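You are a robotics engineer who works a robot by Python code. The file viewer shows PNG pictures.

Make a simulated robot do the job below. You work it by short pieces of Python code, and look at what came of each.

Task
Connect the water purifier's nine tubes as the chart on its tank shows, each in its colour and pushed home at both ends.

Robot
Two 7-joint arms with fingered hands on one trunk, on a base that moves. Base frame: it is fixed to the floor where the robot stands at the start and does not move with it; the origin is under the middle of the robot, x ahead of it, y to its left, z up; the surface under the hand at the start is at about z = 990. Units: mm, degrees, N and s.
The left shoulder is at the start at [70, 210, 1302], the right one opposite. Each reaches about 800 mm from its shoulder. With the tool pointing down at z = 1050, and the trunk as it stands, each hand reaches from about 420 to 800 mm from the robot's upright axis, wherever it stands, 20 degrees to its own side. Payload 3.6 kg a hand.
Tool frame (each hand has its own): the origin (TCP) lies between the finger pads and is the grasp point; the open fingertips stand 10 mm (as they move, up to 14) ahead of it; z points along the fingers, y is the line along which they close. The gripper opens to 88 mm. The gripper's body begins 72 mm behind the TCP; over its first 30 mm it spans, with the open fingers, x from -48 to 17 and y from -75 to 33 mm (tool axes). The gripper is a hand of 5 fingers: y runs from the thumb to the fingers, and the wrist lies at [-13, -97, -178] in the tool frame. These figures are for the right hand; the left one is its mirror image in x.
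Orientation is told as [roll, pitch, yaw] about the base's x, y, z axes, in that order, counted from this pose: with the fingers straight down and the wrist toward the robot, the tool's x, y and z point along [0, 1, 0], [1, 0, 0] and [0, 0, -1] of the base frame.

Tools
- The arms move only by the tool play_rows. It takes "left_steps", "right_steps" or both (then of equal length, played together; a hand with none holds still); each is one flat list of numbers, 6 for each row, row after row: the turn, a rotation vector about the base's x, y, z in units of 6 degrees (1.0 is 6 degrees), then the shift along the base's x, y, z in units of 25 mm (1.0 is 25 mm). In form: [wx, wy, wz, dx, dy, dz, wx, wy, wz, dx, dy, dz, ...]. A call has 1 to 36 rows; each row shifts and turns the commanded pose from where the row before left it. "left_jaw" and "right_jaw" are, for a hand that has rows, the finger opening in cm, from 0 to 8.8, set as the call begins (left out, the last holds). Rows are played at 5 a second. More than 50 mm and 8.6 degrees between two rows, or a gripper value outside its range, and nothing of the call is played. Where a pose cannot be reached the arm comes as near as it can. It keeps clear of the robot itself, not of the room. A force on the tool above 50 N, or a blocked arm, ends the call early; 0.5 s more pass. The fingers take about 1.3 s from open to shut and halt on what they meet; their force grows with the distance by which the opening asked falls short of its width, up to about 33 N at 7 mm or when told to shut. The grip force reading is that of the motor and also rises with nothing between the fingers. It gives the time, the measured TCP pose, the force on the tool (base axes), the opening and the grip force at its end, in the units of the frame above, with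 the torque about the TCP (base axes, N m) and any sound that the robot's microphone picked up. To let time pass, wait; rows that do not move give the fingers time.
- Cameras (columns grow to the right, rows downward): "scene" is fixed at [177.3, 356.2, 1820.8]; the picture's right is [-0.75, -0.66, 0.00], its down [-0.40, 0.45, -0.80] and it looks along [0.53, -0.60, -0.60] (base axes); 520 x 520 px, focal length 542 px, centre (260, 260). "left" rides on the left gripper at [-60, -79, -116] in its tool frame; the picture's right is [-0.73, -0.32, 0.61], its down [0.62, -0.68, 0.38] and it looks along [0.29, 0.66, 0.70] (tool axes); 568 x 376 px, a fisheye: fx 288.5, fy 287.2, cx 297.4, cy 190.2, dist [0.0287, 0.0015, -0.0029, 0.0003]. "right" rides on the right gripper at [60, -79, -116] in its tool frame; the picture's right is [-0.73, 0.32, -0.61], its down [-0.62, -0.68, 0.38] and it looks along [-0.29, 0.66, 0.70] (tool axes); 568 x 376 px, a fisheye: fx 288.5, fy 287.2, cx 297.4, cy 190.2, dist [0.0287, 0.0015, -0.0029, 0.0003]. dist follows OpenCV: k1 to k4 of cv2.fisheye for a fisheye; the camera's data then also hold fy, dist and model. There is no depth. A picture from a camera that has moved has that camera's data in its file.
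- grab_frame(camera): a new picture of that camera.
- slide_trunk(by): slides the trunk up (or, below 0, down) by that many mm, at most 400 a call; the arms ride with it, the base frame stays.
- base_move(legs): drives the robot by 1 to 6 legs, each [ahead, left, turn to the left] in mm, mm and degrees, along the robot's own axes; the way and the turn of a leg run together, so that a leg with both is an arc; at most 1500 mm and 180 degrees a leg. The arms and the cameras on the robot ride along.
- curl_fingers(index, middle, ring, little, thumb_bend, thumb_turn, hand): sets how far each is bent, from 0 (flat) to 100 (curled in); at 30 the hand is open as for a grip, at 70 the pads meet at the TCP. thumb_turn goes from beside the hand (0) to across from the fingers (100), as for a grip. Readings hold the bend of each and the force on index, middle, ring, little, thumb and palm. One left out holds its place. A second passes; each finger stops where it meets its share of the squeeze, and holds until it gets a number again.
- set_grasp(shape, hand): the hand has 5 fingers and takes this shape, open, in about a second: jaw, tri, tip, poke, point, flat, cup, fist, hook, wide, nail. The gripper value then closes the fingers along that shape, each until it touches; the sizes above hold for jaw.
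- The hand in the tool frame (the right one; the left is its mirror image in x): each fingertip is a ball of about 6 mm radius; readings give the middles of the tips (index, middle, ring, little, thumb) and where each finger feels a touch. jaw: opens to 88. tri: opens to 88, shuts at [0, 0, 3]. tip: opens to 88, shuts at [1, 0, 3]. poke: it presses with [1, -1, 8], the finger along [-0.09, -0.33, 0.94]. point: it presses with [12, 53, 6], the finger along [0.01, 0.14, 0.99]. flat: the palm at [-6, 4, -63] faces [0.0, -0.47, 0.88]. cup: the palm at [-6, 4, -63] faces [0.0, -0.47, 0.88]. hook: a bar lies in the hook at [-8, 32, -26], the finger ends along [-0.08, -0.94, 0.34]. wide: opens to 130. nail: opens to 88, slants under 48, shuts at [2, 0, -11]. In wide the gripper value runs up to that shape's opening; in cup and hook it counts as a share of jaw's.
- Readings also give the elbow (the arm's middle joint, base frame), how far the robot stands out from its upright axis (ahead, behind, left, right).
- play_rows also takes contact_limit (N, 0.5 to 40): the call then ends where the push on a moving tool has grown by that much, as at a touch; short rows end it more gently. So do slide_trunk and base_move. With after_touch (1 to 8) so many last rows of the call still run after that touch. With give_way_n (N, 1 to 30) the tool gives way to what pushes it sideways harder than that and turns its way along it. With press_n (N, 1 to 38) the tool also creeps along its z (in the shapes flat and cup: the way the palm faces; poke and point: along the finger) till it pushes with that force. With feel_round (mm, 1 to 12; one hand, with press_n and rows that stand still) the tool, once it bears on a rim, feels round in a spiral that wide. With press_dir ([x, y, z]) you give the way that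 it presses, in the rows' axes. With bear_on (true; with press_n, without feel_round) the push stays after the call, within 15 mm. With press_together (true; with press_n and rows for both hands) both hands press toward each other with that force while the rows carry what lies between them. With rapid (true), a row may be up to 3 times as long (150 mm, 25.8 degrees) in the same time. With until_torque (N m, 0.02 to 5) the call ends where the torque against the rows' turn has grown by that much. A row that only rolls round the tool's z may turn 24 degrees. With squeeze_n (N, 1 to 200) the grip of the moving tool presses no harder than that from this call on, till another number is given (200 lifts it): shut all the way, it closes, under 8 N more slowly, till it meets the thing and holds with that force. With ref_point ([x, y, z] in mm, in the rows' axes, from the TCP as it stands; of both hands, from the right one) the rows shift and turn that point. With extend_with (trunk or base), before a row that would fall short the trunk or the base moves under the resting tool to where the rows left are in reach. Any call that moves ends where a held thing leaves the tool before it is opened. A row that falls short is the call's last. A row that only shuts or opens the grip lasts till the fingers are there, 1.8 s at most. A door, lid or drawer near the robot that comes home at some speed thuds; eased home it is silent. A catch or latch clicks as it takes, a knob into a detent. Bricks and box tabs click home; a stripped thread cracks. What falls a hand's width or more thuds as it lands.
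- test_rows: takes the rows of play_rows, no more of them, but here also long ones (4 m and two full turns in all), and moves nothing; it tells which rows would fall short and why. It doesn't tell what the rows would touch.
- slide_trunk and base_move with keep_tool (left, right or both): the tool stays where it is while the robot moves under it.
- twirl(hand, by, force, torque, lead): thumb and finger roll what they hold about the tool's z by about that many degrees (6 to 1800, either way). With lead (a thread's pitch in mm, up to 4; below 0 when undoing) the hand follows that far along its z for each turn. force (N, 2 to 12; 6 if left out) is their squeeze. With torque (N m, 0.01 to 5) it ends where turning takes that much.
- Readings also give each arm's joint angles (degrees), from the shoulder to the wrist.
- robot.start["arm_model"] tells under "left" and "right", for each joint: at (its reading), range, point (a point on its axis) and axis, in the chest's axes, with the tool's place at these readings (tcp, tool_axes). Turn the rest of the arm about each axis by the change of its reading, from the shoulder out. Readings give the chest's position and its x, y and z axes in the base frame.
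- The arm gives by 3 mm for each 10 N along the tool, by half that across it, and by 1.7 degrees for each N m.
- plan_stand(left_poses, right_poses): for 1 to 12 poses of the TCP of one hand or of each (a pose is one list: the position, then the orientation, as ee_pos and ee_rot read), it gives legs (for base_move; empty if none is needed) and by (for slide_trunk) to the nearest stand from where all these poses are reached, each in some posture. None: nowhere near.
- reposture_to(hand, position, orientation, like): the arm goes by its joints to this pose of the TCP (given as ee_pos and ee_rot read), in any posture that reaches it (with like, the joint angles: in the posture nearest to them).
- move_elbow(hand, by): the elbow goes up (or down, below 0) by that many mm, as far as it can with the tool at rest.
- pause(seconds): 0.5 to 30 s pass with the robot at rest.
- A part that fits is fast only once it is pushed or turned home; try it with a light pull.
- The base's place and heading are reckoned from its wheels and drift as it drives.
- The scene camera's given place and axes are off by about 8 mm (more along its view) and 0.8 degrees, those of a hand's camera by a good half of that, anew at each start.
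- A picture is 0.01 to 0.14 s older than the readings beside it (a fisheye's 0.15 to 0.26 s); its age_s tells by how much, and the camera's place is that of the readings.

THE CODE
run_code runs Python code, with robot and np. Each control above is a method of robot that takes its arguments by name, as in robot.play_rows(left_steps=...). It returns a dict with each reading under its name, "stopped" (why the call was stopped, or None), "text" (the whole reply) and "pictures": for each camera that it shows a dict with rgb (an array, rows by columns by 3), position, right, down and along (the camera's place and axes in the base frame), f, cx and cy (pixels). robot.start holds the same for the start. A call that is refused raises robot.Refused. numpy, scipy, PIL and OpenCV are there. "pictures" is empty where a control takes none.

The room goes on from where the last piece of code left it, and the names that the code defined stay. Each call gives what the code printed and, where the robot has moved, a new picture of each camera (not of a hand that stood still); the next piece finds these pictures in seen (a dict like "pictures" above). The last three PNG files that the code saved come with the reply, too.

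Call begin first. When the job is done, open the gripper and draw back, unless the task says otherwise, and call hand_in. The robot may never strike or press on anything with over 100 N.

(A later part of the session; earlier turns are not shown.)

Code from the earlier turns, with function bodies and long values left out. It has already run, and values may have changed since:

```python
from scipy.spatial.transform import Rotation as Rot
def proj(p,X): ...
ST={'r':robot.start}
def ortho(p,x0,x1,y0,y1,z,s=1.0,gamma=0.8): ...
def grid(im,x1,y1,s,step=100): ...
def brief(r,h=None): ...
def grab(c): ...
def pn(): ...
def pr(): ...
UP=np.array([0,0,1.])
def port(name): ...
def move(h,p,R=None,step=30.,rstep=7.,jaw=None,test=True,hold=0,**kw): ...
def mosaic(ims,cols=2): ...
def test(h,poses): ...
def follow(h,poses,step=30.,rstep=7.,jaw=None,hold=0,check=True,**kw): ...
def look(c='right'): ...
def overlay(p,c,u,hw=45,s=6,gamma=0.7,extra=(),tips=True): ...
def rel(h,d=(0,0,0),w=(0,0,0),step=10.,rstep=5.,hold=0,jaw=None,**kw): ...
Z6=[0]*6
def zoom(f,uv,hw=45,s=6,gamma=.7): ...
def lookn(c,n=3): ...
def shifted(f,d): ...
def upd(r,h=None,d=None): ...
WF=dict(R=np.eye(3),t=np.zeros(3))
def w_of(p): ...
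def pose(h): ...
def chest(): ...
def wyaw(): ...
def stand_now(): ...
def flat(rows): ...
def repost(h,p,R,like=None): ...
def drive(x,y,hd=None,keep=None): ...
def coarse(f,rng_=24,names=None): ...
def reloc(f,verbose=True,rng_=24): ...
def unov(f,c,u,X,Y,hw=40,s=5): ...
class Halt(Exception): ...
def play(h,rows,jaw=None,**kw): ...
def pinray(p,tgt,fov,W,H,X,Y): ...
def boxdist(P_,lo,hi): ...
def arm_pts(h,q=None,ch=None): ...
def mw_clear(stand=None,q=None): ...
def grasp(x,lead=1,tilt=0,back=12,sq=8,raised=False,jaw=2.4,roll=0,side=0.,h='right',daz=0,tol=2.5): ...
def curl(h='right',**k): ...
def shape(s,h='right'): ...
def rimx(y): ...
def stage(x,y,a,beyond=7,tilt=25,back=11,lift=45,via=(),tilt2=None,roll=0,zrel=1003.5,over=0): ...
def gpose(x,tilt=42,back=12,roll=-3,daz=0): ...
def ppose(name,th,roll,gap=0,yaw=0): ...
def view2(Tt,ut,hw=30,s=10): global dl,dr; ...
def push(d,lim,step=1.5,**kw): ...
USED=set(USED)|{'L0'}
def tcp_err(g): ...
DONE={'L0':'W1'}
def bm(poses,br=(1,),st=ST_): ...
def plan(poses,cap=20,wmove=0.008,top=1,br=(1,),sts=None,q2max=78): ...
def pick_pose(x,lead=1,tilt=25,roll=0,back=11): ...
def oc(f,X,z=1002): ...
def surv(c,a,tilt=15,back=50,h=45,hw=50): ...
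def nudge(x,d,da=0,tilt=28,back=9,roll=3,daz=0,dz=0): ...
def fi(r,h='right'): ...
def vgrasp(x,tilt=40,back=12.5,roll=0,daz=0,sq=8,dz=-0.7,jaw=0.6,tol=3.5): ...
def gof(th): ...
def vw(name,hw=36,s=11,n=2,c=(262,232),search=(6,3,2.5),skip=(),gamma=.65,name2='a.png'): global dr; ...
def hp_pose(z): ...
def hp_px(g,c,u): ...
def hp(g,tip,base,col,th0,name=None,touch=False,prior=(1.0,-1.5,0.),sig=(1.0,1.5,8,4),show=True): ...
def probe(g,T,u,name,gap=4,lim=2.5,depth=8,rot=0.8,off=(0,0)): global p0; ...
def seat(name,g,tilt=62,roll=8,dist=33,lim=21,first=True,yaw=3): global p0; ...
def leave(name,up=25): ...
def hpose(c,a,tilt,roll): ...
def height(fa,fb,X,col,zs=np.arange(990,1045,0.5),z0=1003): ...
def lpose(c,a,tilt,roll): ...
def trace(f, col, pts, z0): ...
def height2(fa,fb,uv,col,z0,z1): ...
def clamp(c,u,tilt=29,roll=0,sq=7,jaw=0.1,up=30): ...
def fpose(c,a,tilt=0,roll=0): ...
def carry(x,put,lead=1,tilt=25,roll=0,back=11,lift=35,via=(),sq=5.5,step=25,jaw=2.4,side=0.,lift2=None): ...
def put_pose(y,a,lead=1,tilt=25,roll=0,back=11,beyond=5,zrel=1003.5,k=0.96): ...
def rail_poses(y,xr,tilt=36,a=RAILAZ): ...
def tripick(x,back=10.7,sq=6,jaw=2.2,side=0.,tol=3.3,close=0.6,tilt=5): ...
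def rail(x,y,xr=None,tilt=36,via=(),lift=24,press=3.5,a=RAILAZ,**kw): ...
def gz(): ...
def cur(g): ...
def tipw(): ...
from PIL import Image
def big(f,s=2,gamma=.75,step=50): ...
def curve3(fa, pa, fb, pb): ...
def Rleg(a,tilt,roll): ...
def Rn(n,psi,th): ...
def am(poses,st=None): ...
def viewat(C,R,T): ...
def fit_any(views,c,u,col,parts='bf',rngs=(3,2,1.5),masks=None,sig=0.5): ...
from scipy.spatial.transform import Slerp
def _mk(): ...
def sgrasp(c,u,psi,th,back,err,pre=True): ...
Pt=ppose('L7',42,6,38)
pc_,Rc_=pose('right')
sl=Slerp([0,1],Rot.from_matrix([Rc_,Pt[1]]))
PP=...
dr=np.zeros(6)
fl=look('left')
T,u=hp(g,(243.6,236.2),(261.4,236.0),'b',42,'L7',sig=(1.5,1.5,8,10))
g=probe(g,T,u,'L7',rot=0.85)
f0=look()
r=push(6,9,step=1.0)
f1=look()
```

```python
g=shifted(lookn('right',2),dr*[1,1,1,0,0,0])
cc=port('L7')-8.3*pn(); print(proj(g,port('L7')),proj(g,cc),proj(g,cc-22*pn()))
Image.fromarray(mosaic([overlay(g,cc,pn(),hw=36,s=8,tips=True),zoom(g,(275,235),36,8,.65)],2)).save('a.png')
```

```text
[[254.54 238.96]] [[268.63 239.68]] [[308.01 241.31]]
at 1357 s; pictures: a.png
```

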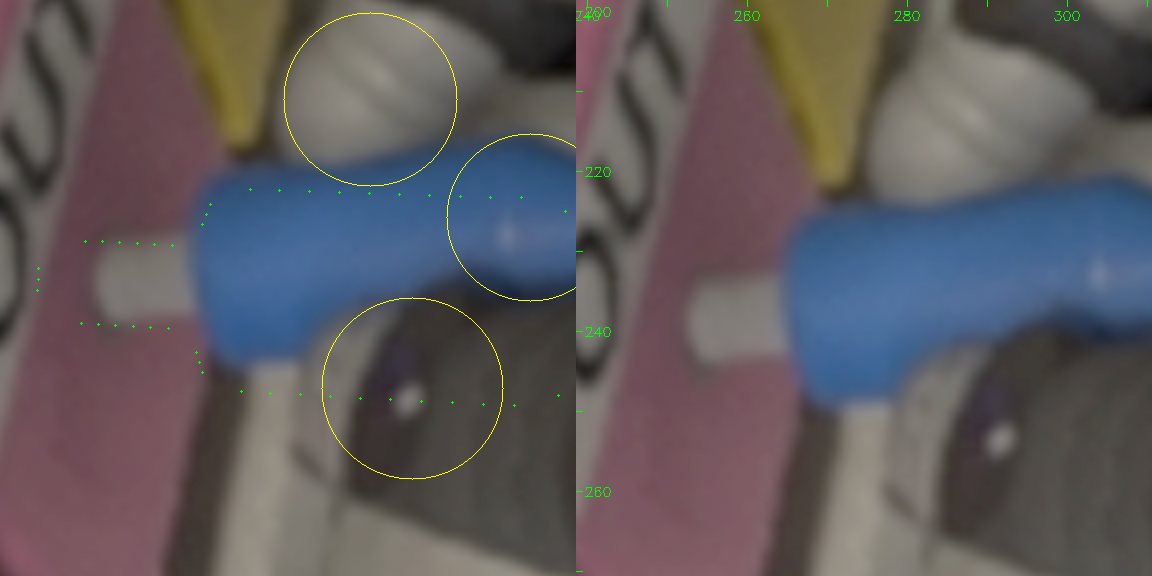

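```python
def swing(name,pitch=0,yaw=0,back=0,err=None,hold=1):
    p,R=pose('right'); c=port(name)-(dr[:3] if err is None else err); w=np.radians(pitch)*pr()+np.radians(yaw)*UP
    dR=Rot.from_rotvec(w).as_matrix(); d=c+dR@(p-c)-p-back*pn()
    return rel('right',d,np.degrees(w),step=2,rstep=2,hold=hold)
def chk(name,out=8.3,fn='a.png'):
    g=shifted(lookn('right',2),dr*[1,1,1,0,0,0]); Image.fromarray(mosaic([overlay(g,port(name)-out*pn(),pn(),hw=36,s=8,tips=True),zoom(g,(275,235),36,8,.65)],2)).save(fn); return g
def Fp(r): F=WF['R']@np.array(r.get('right_mean force',r['right_wrist_force'])); return np.round([F@pn(),F@pr(),F[2]],1)
print(np.cross(pr(),pn()))
r=rel('right',-pn()*3.5,step=2,hold=1); print(Fp(r))
r=swing('L7',pitch=7,yaw=-2,hold=3); fi(r); print(Fp(r)); g=chk('L7')
```

```text
[-0.  0.  1.]
[-4.3  1.9  2.4]
t 1358.9 open 7.5 ff [11.4, 8.2, 15.5] tips [[7.9, 9.1, 4.1], [-7.3, 9.3, 2.8], [-2.3, -9.0, 0.5]] F [-2.79, -2.08, 1.25] touch [[5.3, 6.2, 3.8], [-5.3, 7.4, 1.2], [-0.9, -4.6, 2.3]] 
[-3.1  1.5  1.2]
at 1359 s; pictures: scene, right, a.png
```

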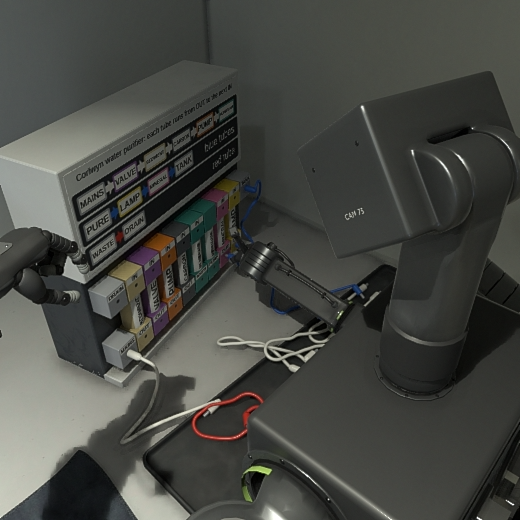

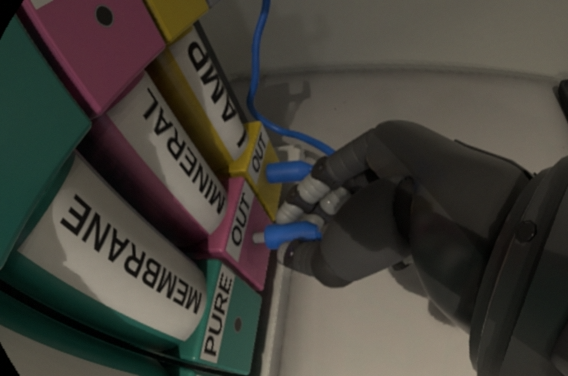

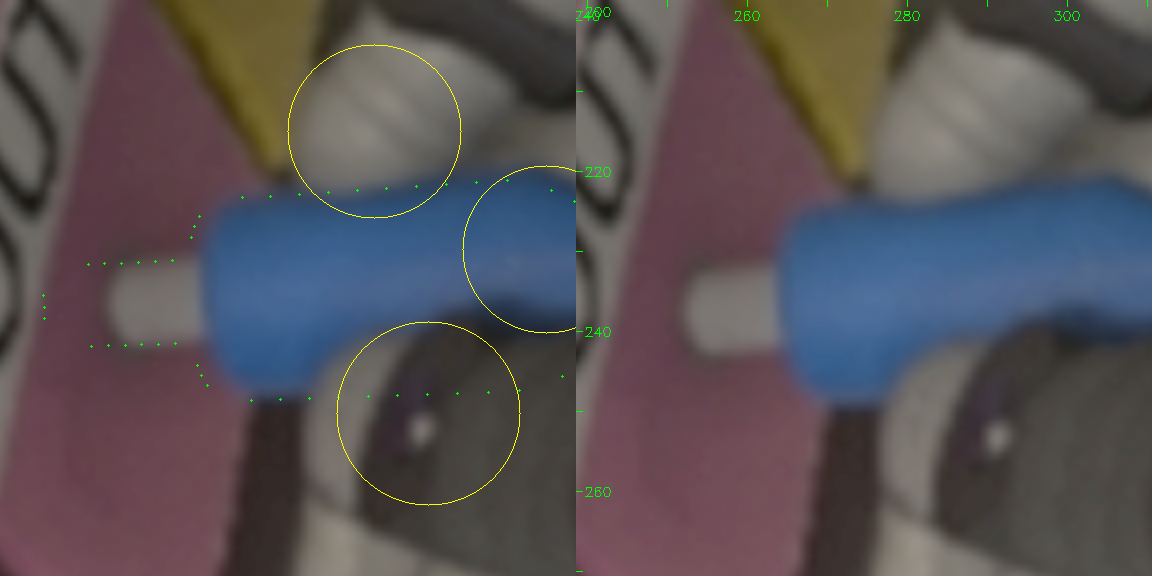

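```python
r=rel('right',pr()*0.6+UP*0.3,step=2,hold=1); print(Fp(r))
r=push(12,15,step=1.5); fi(r); g=chk('L7',out=4)
```

```text
[-2.2  0.3  1.6]
adv 13.9 F(n,r,z) [-13.7   0.4   2. ] ff [11.0, 10.0, 0.0, 0.1, 17.4, 0.0]  
t 1361.5 open 7.6 ff [11.0, 10.0, 17.4] tips [[7.7, 9.8, 3.7], [-6.8, 9.6, 3.5], [-4.1, -8.9, 0.8]] F [-13.4, -3.0, 2.0] touch [[5.7, 5.9, 3.1], [-6.1, 7.0, 0.7], [-2.7, -5.7, 0.9]]
at 1362 s; pictures: scene, right, a.png
```

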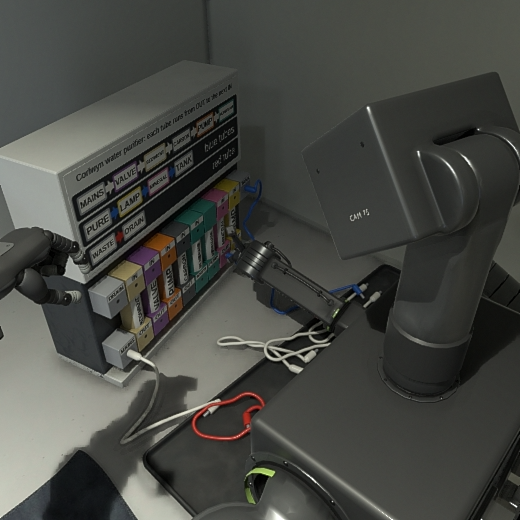

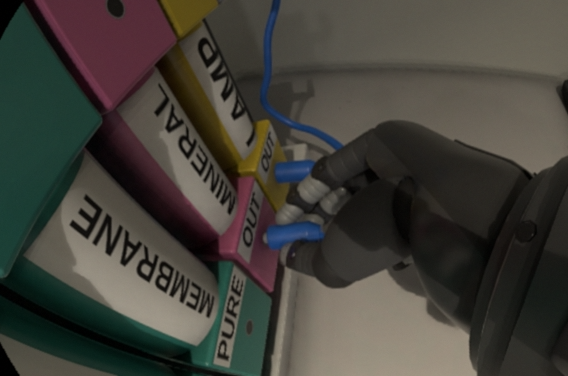

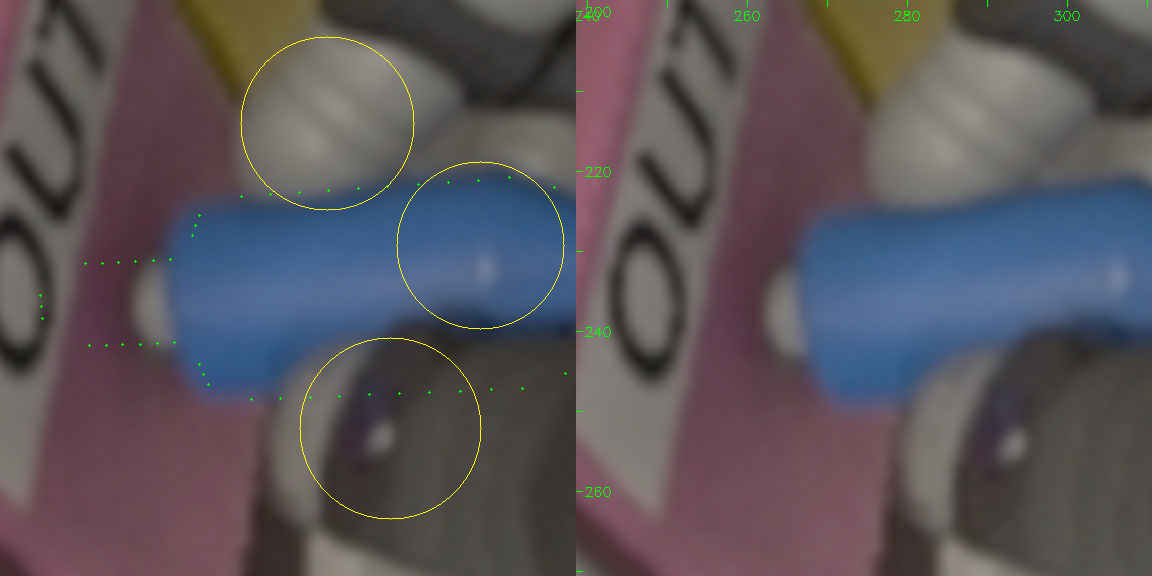

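```python
r=push(7,8,step=1.2); fi(r); g=chk('L7',out=0)
```

```text
HEARD snap
adv 20.1 F(n,r,z) [-16.7  -0.3   1.1] ff [11.3, 10.4, 0.0, 0.0, 18.2, 0.0]  snap
t 1363.1 open 7.6 ff [11.3, 10.4, 18.2] tips [[6.6, 8.2, 2.5], [-6.8, 9.6, 3.5], [-4.6, -7.4, 1.5]] F [-16.5, -2.9, 1.1] touch [[5.9, 6.1, 4.3], [-5.8, 7.0, 1.1], [-3.9, -4.3, 1.6]]
at 1363 s; pictures: scene, right, a.png
```

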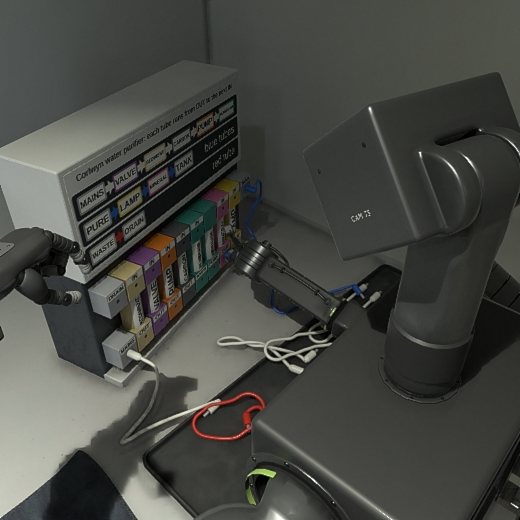

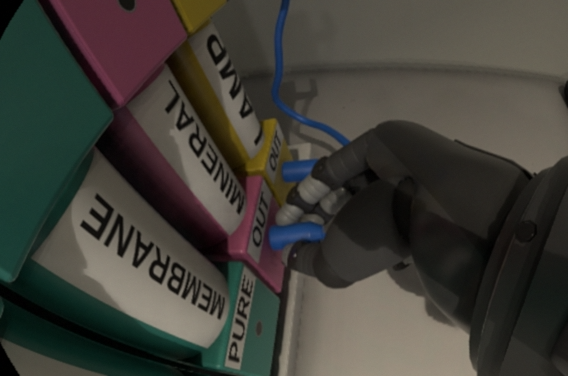

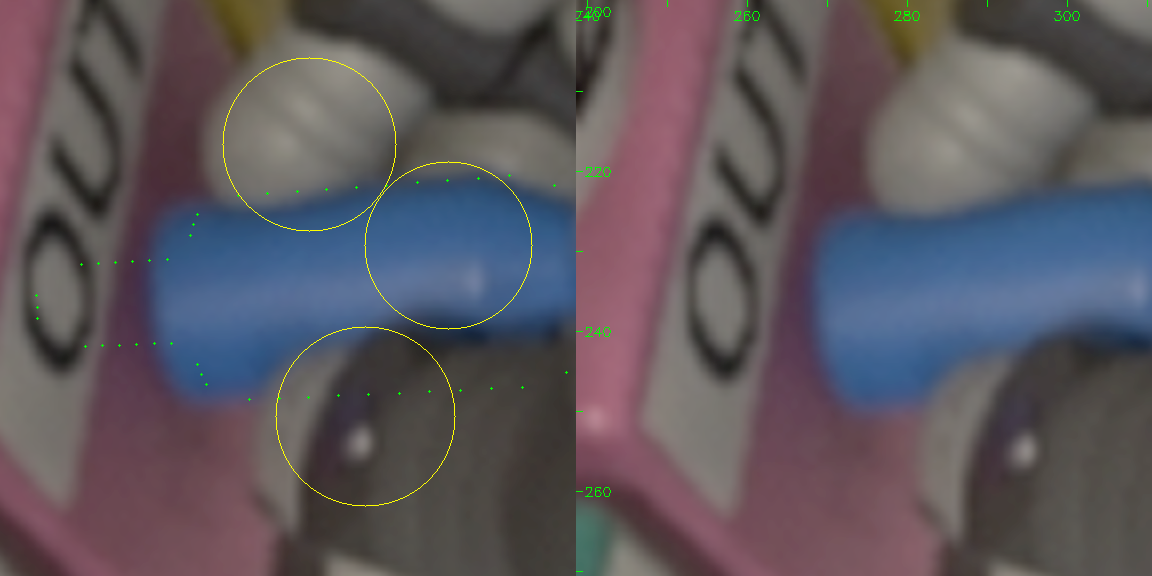

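```python
r=rel('right',-pn()*8,step=3,hold=2); print(Fp(r))
r=rel('right',-pn()*4,step=2,hold=2); print(Fp(r))
r=play('right',[Z6]*3,jaw=2.8,squeeze_n=200); USED.add('L7'); DONE['L7']=True
g=leave('L7'); print(Fp(ST['r']))
```

```text
[-6.7  1.2  1.6]
[1.9 1.6 2.4]
reg right [ 2.67  0.54 -1.09  0.08  0.03 -0.03] {'L6': 0.0, 'U7': 0.01, 'U8': 0.01}
[-0.5 -0.8  0.3]
at 1369 s; pictures: scene, right, left, b.png
```

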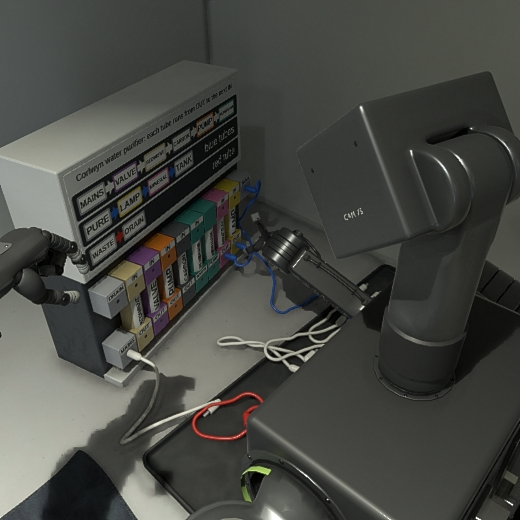

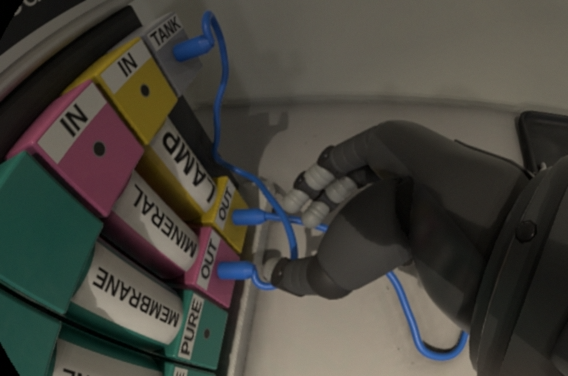

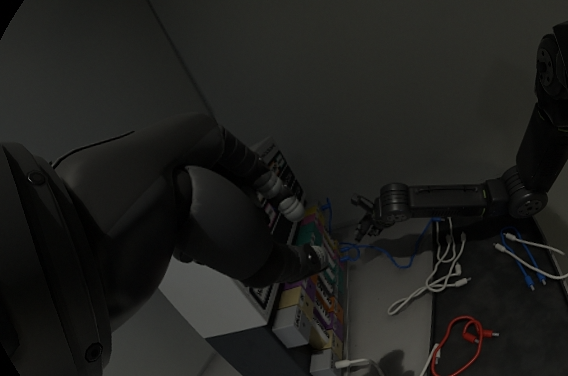

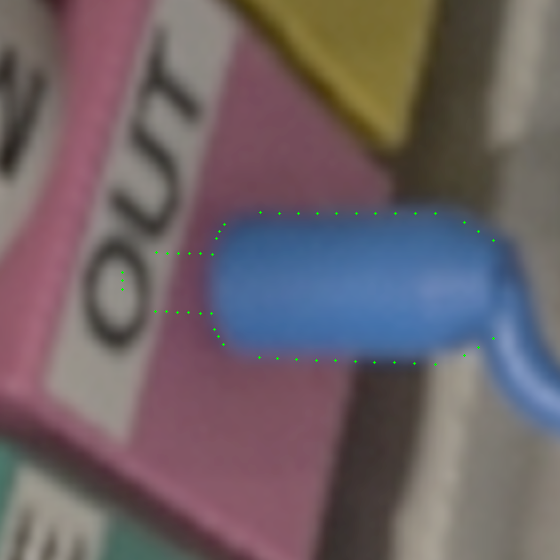

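```python
r=follow('right',[hpose((760,-360,1130),20,40,0),hpose((700,-380,1150),70,10,0)],step=25,hold=1)
r=drive(40,60,0)
r=follow('right',[hpose((560,-420,1130),90,0,0)],step=25,hold=2); brief(r,'right')
fr=lookn('right',2); fl=lookn('left',2)
def top(f,x0=380,x1=940,y0=-660,y1=140,z=1000,s=1.4,gamma=.7): return grid(ortho(f,x0,x1,y0,y1,z,s,gamma),x1,y1,s,50)
Image.fromarray(top(fr)).save('a.png'); Image.fromarray(top(fl,gamma=.5)).save('b.png')
```

```text
base [  36.6   57.7    0.4 1383.7] None
right pos [536.0, -436.0, 1134.7] rot [-0.1, 0.0, -2.1] F [0.4, -0.1, -0.8] open 29.5 grip 0.0 q [16.8, 70.0, -11.2, 92.5, 66.4, -60.1, 7.4] elbow [142.2, -438.8, 1287.8]
stopped None base [27.1, 57.5, -1.3] out [571.0, 267.0, 561.0, 570.0] chest [33.2, 58.8, 1384.4]
at 1377 s; pictures: scene, right, left, a.png, b.png
```

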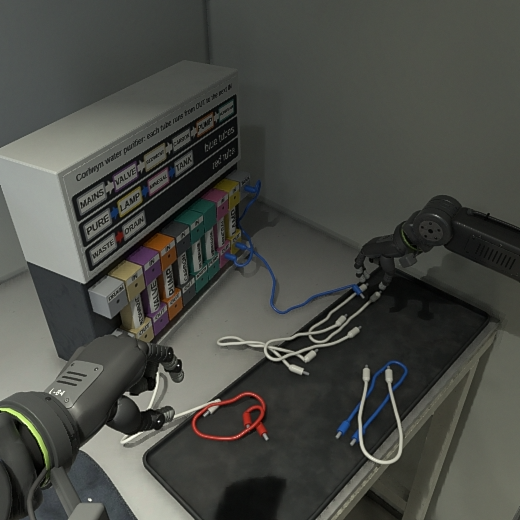

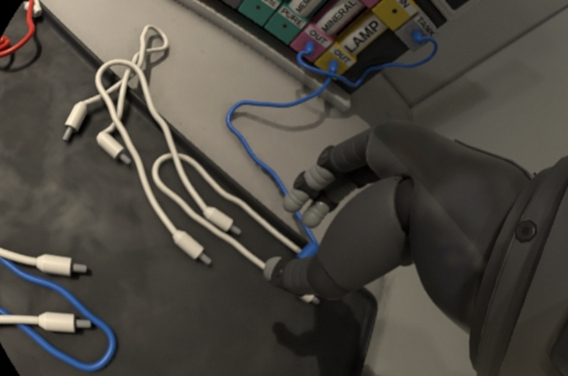

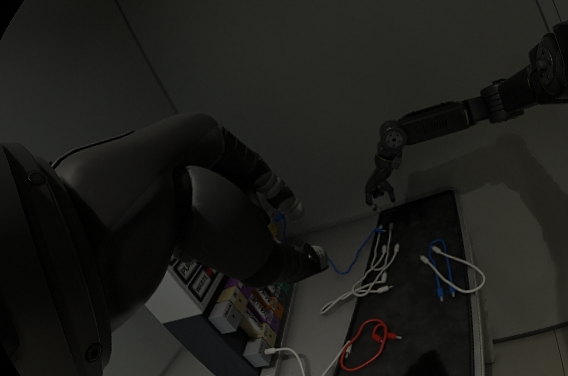

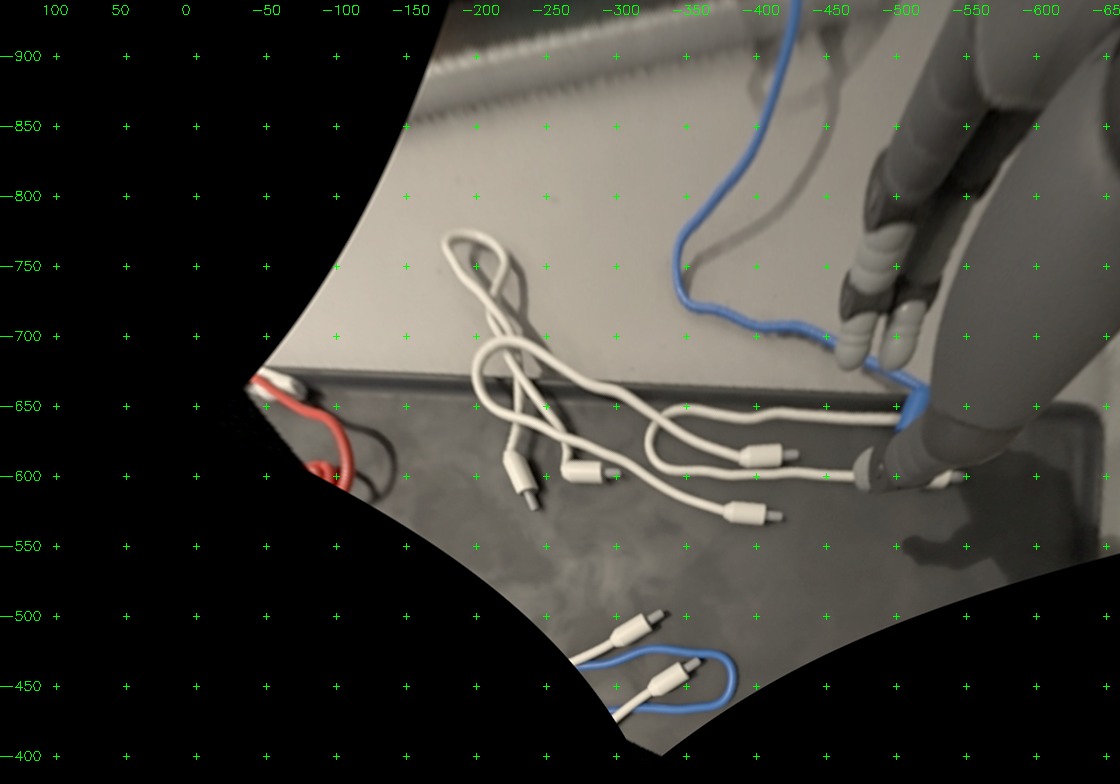

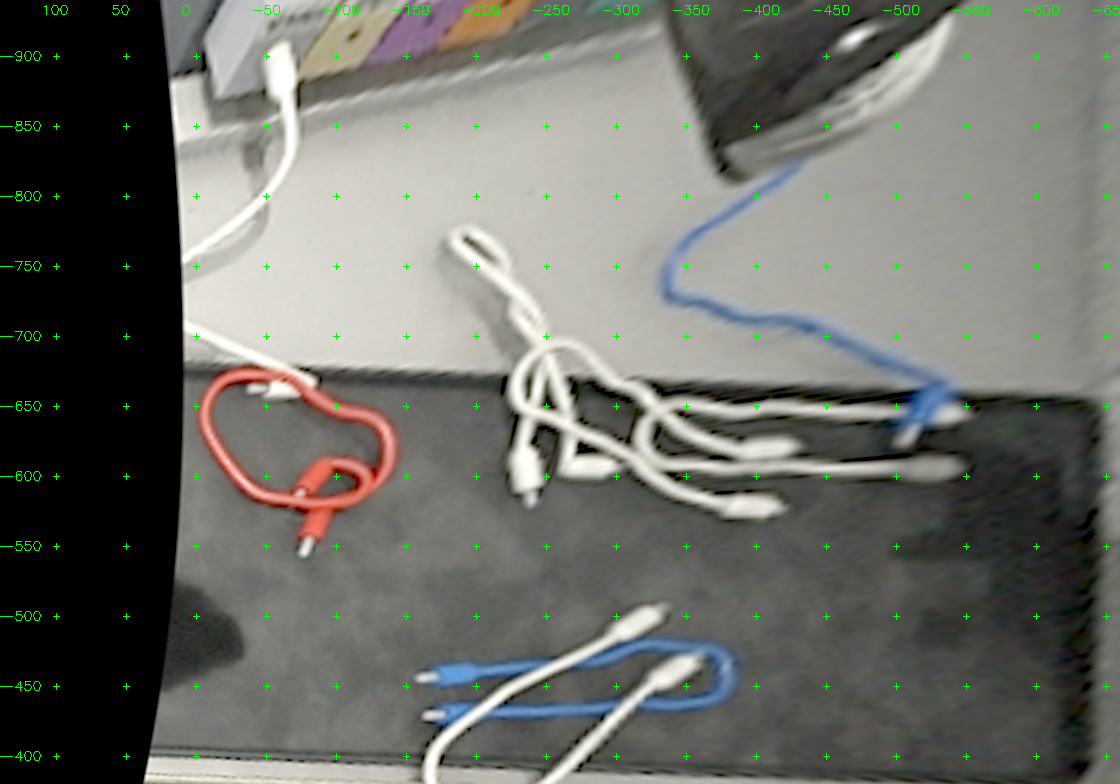

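```python
r=drive(-110,90,0)
r=follow('right',[hpose((400,-290,1090),90,0,0)],step=30,hold=2); fa=lookn('right',2); brief(r,'right')
r=follow('right',[hpose((335,-265,1085),80,5,0)],step=30,hold=2); fb=lookn('right',2)
Image.fromarray(big(fa)).save('a.png'); Image.fromarray(big(fb)).save('b.png'); Image.fromarray(top(fa,300,560,-430,-80,1002,2.5)).save('c.png')
```

```text
base [-105.7   97.6   -0.4 1384.7] None
right pos [382.9, -299.6, 1091.8] rot [-0.1, 0.1, -1.9] F [-0.2, -0.1, -0.5] open 29.5 grip 0.1 q [14.3, 63.2, -16.8, 107.0, 49.6, -62.7, 25.5] elbow [-1.4, -384.4, 1250.8]
stopped None base [-113.8, 101.6, -2.1] out [562.0, 267.0, 561.0, 556.0] chest [-111.0, 98.4, 1384.5]
at 1382 s; pictures: scene, right, left, a.png, b.png, c.png
```

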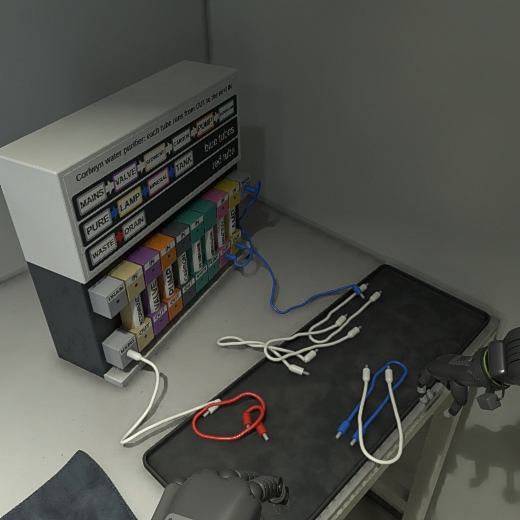

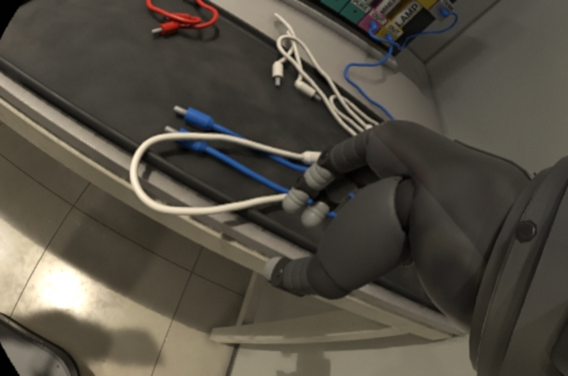

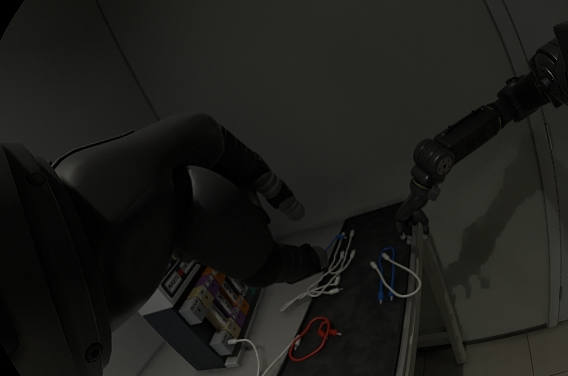

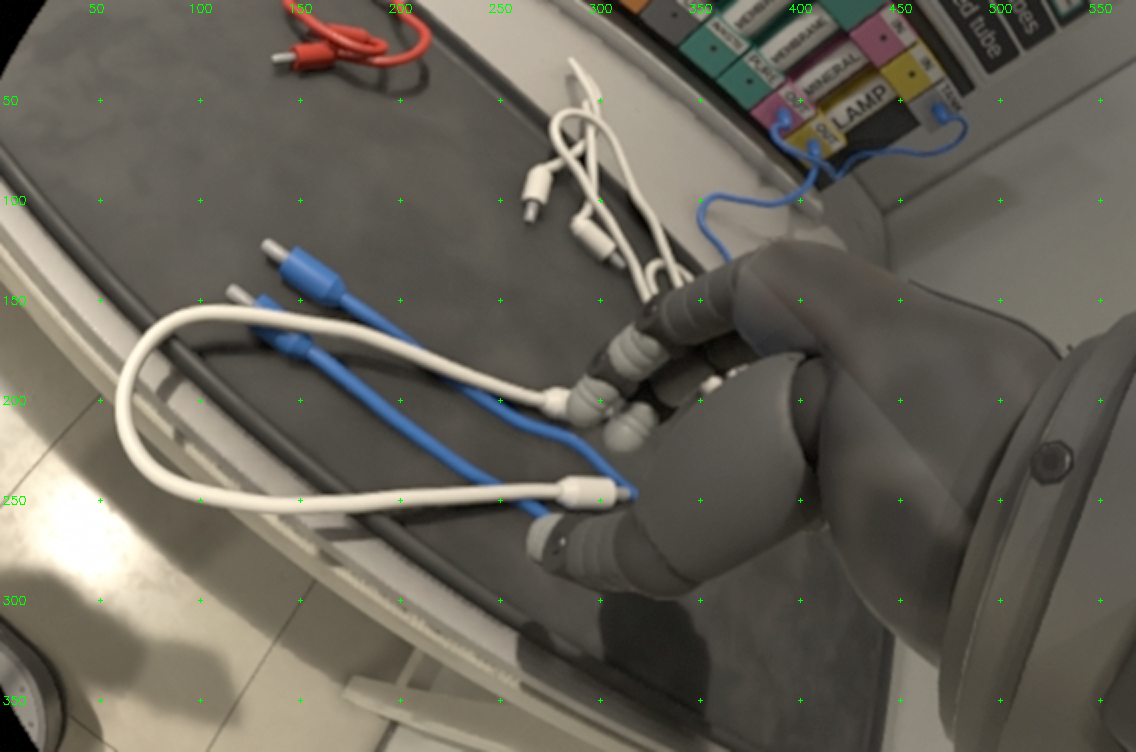

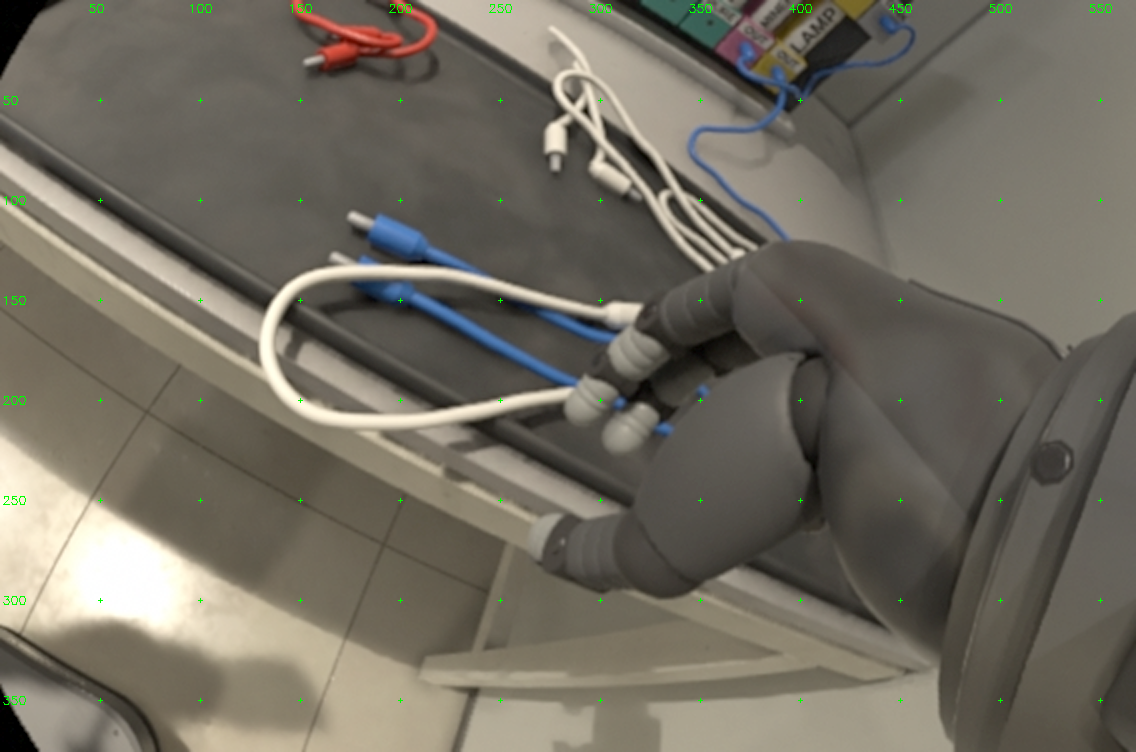

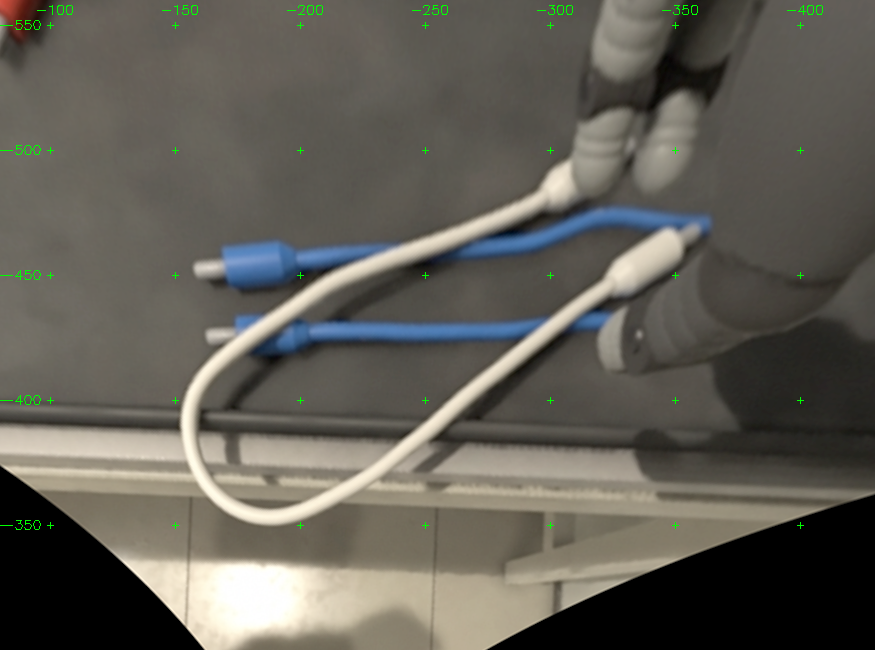

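```python
print(stand_now(), gz())
pb=[(300,156),(250,143),(215,136),(175,135),(155,139),(141,150),(134,168),(136,187),(147,201),(165,209),(195,211),(230,206),(280,197)]
Wc=curve3(fa,[(200,172),(150,160),(110,156),(85,163),(68,180),(61,205),(66,225),(85,242),(110,249),(150,252),(200,249)],fb,pb)
```

```text
[-105.57   97.58   -0.38 1384.5 ] [ 334.8 -264.9 1085.2]
(200, 172) [242. 141.] [ 458. -231.  999.] [0. 0.]
(150, 160) [201. 136.] [ 431. -194. 1009.] [0.  0.1]
(110, 156) [169. 136.] [ 410. -171. 1013.] [0.  0.1]
(85, 163) [162. 138.] [ 380. -174. 1048.] [0.  0.1]
(68, 180) [137. 161.] [ 377. -160. 1009.] [-0.  -0.1]
(61, 205) [136. 182.] [ 361. -168. 1008.] [-0.1 -0.1]
(66, 225) [144. 198.] [ 353. -180. 1009.] [-0.1 -0.3]
(85, 242) [165. 209.] [ 352. -197. 1010.] [-0. -0.]
(110, 249) [188. 211.] [ 359. -213. 1012.] [-0. -0.]
(150, 252) [222. 207.] [ 373. -236. 1014.] [-0.1 -0.1]
(200, 249) [259. 201.] [ 399. -265. 1008.] [-0.1 -0.1]
at 1382 s; pictures: none, as the robot has not moved
```

```python
A0=np.array([361,-168,1002.5])
PW=[hpose(A0+UP*30,52,0,0),hpose(A0,52,0,0),hpose((385,-200,1110),60,0,-10),hpose((430,-265,1210),75,0,-25),hpose((470,-320,1275),95,0,-35),hpose((535,-360,1275),115,0,-35),
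    hpose((520,-390,1225),120,0,-30),hpose((470,-480,1140),125,0,-15),hpose((435,-545,1040),130,-10,0),hpose((428,-556,1008),130,-10,0)]
for st in ([-106,98,0,1385],[-100,30,0,1385]): print(st); am(PW,st)
print(test('right',PW))
```

```text
[-106, 98, 0, 1385]
[ 361. -168. 1036.] (8, [96, 50, -133, 118, -143, 73, -53], [178, -330, 1389]) (8, [96, 50, -133, 118, 37, -73, 127], [178, -330, 1389])
[ 361. -168. 1006.] (10, [92, 47, -134, 114, -146, 71, -50], [186, -322, 1373]) (10, [92, 47, -134, 114, 34, -71, 130], [186, -322, 1373])
[ 385. -200. 1113.] (10, [-56, 137, 21, 125, -147, 63, -47], [170, -311, 1493]) (10, [-56, 137, 21, 125, 33, -63, 133], [170, -311, 1493])
[ 429. -265. 1213.] (6, [26, 74, -30, 124, -158, 63, -113], [29, -401, 1310]) (20, [107, 80, -120, 124, 21, -56, 86], [41, -408, 1396])
[ 468. -320. 1277.] (32, [79, 88, -82, 107, -132, 20, -137], [4, -415, 1382]) (37, [79, 88, -82, 107, 48, -20, 43], [4, -415, 1382])
[ 533. -361. 1277.] (47, [88, 71, -91, 66, -28, 34, 113], [88, -392, 1382]) (40, [60, 68, -48, 66, 124, -41, -53], [91, -386, 1334])
[ 519. -391. 1228.] (36, [91, 67, -104, 52, -14, 45, 98], [107, -382, 1381]) (29, [64, 66, -57, 52, 135, -51, -68], [104, -379, 1335])
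[ 469. -480. 1143.] (-99, [71, 53, -49, 11, -65, 77, 92], [162, -340, 1338]) (-99, [71, 53, -49, 11, 115, -77, -88], [162, -340, 1338])
[ 435. -545. 1043.] (-99, [60, 52, -37, 11, -82, 70, 79], [148, -343, 1306]) (-99, [60, 52, -37, 11, 98, -70, -101], [148, -343, 1306])
[ 428. -556. 1011.] (-99, [55, 52, -32, 11, -83, 69, 77], [141, -343, 1292]) (-99, [55, 52, -32, 11, 97, -69, -103], [141, -343, 1292])
[-100, 30, 0, 1385]
[ 361. -168. 1036.] (7, [100, 33, -138, 118, -135, 74, -40], [236, -329, 1412]) (7, [100, 33, -138, 118, 45, -74, 140], [236, -329, 1412])
[ 361. -168. 1006.] (7, [96, 31, -140, 114, -138, 72, -38], [242, -320, 1393]) (7, [96, 31, -140, 114, 42, -72, 142], [242, -320, 1393])
[ 385. -200. 1113.] (4, [112, 41, -141, 126, -142, 77, -49], [203, -364, 1457]) (4, [112, 41, -141, 126, 38, -77, 131], [203, -364, 1457])
[ 429. -265. 1213.] (4, [120, 66, -135, 129, -160, 66, -78], [101, -451, 1438]) (15, [-42, 129, 19, 129, 19, -60, 121], [122, -411, 1515])
[ 468. -320. 1277.] (25, [18, 68, -8, 117, -139, 44, -146], [33, -461, 1281]) (27, [86, 84, -89, 117, 30, -31, 64], [28, -480, 1382])
[ 533. -361. 1277.] (41, [90, 74, -94, 82, -43, 22, 131], [83, -464, 1385]) (50, [60, 71, -53, 82, 114, -30, -36], [83, -460, 1339])
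[ 519. -391. 1228.] (48, [81, 73, -87, 73, -34, 33, 115], [86, -462, 1368]) (39, [49, 68, -42, 73, 119, -42, -51], [85, -454, 1315])
[ 469. -480. 1143.] (30, [87, 68, -109, 51, -22, 51, 98], [107, -453, 1370]) (25, [65, 68, -70, 51, 135, -56, -73], [98, -453, 1336])
[ 435. -545. 1043.] (31, [76, 62, -113, 36, -21, 50, 83], [130, -436, 1335]) (28, [63, 63, -83, 36, 136, -53, -91], [119, -437, 1314])
[ 428. -556. 1011.] (17, [70, 53, -126, 19, 2, 57, 72], [154, -409, 1299]) (17, [61, 54, -84, 19, 144, -58, -101], [146, -411, 1290])
TEST: right hand would fall short: row 22, 23, 24, 25, 26 (row 22: the arm is stretched; short by 21.0 mm and 3.0 degrees; no clear posture reaches the last pose from here; it does with the base 71.0 mm ahead and -71.0 to the left; with extend_with the robot looks for a place from which the rows are in reach)
False
at 1382 s; pictures: scene
```

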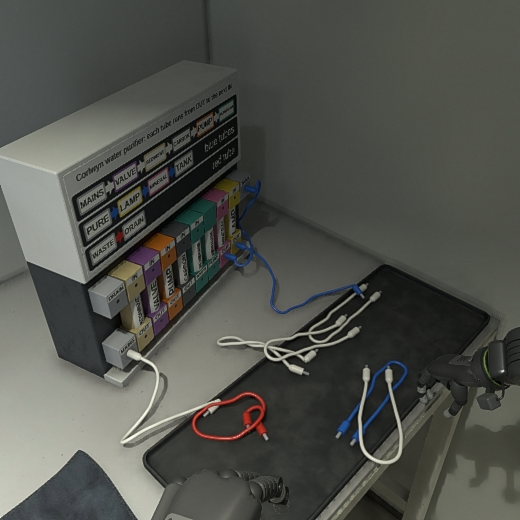

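```python
play('right',[Z6],squeeze_n=200); shape('tip'); play('right',[Z6]*2,jaw=2.6)
Pq=hpose(A0,58,0,-15)
r=follow('right',[(Pq[0]+UP*35,Pq[1])],hold=2); f0=look()
r=move('right',Pq[0],Pq[1],step=4,contact_limit=2,hold=1); f1=look(); fi(r)
r=play('right',[Z6]*7,jaw=0,squeeze_n=5); fi(r)
r=follow('right',[hpose((375,-188,1070),60,0,-15)],step=12,hold=1); fi(r); f2=look()
Image.fromarray(mosaic([zoom(v,(280,225),70,3,.7) for v in (f0,f1,f2)],3)).save('a.png')
```

```text
t 1391.0 open 27.4 ff [0.0, 0.0, 0.1] tips [[0.3, 19.1, 2.8], [-7.5, -3.0, -39.7], [0.2, -19.1, 2.3]] F [-0.1, -0.5, -0.3] touch [] 
t 1394.4 open 0.0 ff [0.0, 0.0, 0.1] tips [[1.3, 5.2, 4.3], [-7.2, -2.5, -46.7], [-0.3, -5.8, 3.9]] F [-0.14, -0.11, 0.2] touch [] 
t 1396.3 open 0.0 ff [0.1, 0.0, 0.0] tips [[1.3, 5.2, 4.3], [-7.2, -2.5, -46.7], [-0.3, -5.8, 3.9]] F [-0.7, 0.0, -0.2] touch []
at 1396 s; pictures: scene, right, a.png
```

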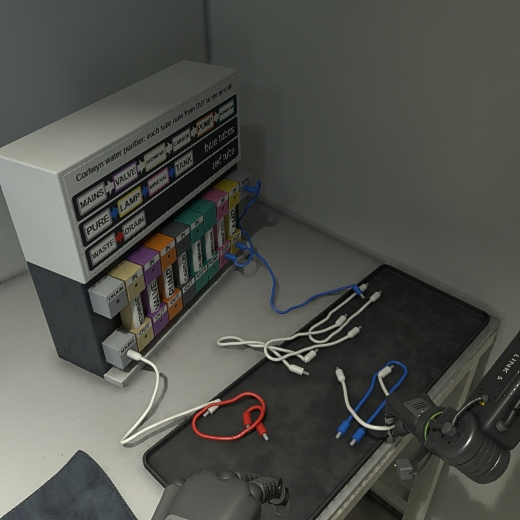

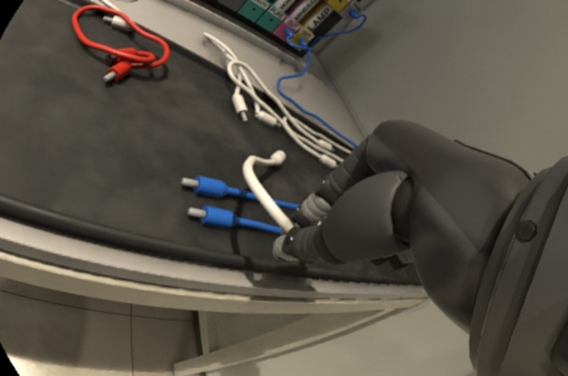

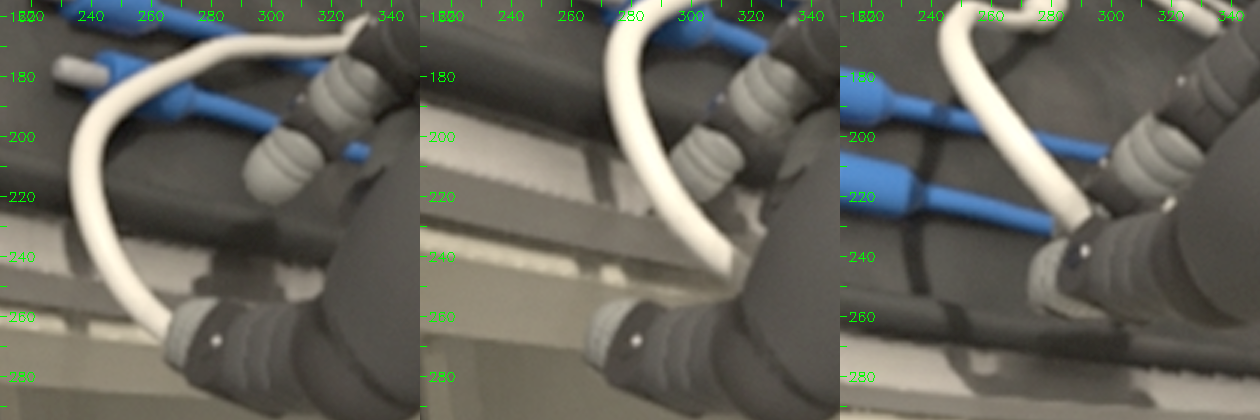

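```python
r=follow('right',[hpose((400,-220,1140),65,0,-18),hpose((440,-275,1215),78,0,-25),hpose((475,-325,1285),92,0,-30)],step=15,hold=3); fi(r)
fs=grab('scene'); Image.fromarray(zoom(fs,(400,350),110,4,.7)).save('a.png')
```

```text
t 1401.5 open 0.0 ff [0.0, 0.0, 0.0] tips [[1.3, 5.2, 4.3], [-7.2, -2.5, -46.7], [-0.3, -5.8, 3.9]] F [-0.11, 0.18, -0.55] touch []
at 1401 s; pictures: scene, right, a.png
```

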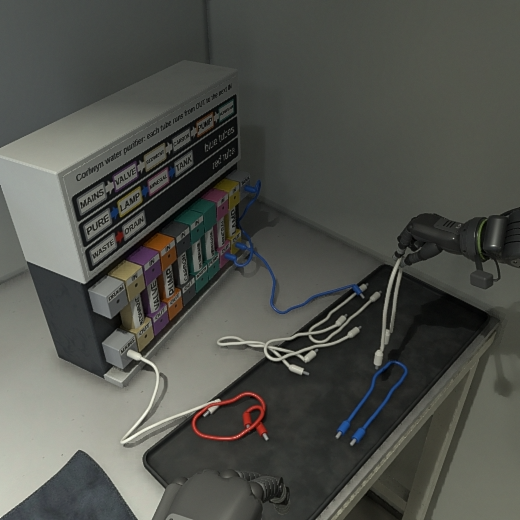

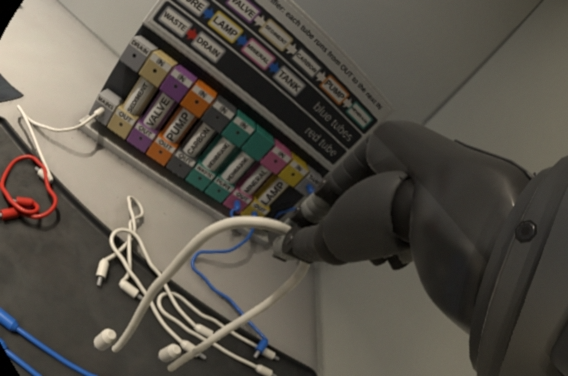

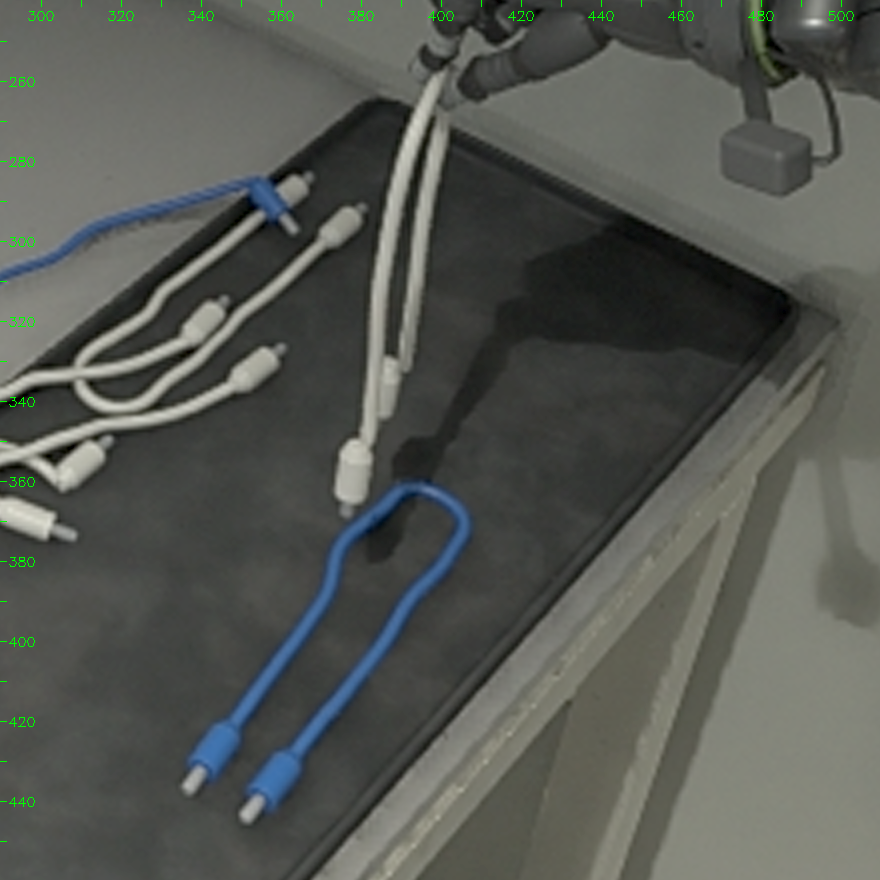

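```python
r=drive(-50,30,0,keep='right')
PW=[hpose((522,-382,1285),118,0,-30),hpose((522,-385,1252),120,0,-30),hpose((508,-412,1238),120,0,-28),hpose((487,-458,1200),120,0,-22),hpose((462,-515,1125),120,-5,-12),hpose((442,-560,1045),120,-10,-5),hpose((434,-575,1008),120,-10,0)]
print(test('right',PW)); am(PW[-1:])
r=follow('right',PW[:4],step=12,hold=1); f0=grab('scene'); brief(r,'right')
r=follow('right',PW[4:6],step=12,hold=1); f1=grab('scene'); brief(r,'right')
Image.fromarray(mosaic([zoom(v,(420,330),90,3,.7) for v in (f0,f1)],2)).save('a.png')
```

```text
base [ -52.    24.9    0.  1383.1] None
True
[ 434. -575. 1011.] (42, [65, 72, -100, 49, -29, 39, 90], [125, -466, 1328]) (37, [40, 70, -58, 49, 126, -44, -80], [110, -464, 1298])
right pos [460.2, -470.7, 1204.1] rot [-0.1, -21.9, 28.5] F [0.6, -0.4, -1.0] open 0.0 grip 4.9 q [98.8, 85.5, -108.7, 79.8, 144.9, -39.6, -65.8] elbow [43.7, -487.2, 1381.2]
stopped None base [-62.4, 27.4, -1.7] out [562.0, 267.0, 560.0, 635.0] chest [-57.9, 29.2, 1383.0]
right pos [413.3, -572.2, 1048.2] rot [-9.9, -5.2, 28.2] F [0.5, -0.2, 0.4] open 0.0 grip 4.9 q [76.2, 78.4, -108.8, 60.3, 153.9, -35.5, -89.2] elbow [77.9, -479.4, 1353.8]
stopped None base [-62.4, 27.4, -1.7] out [524.0, 267.0, 560.0, 682.0] chest [-57.8, 29.1, 1382.9]
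at 1416 s; pictures: scene, right, left, a.png
```

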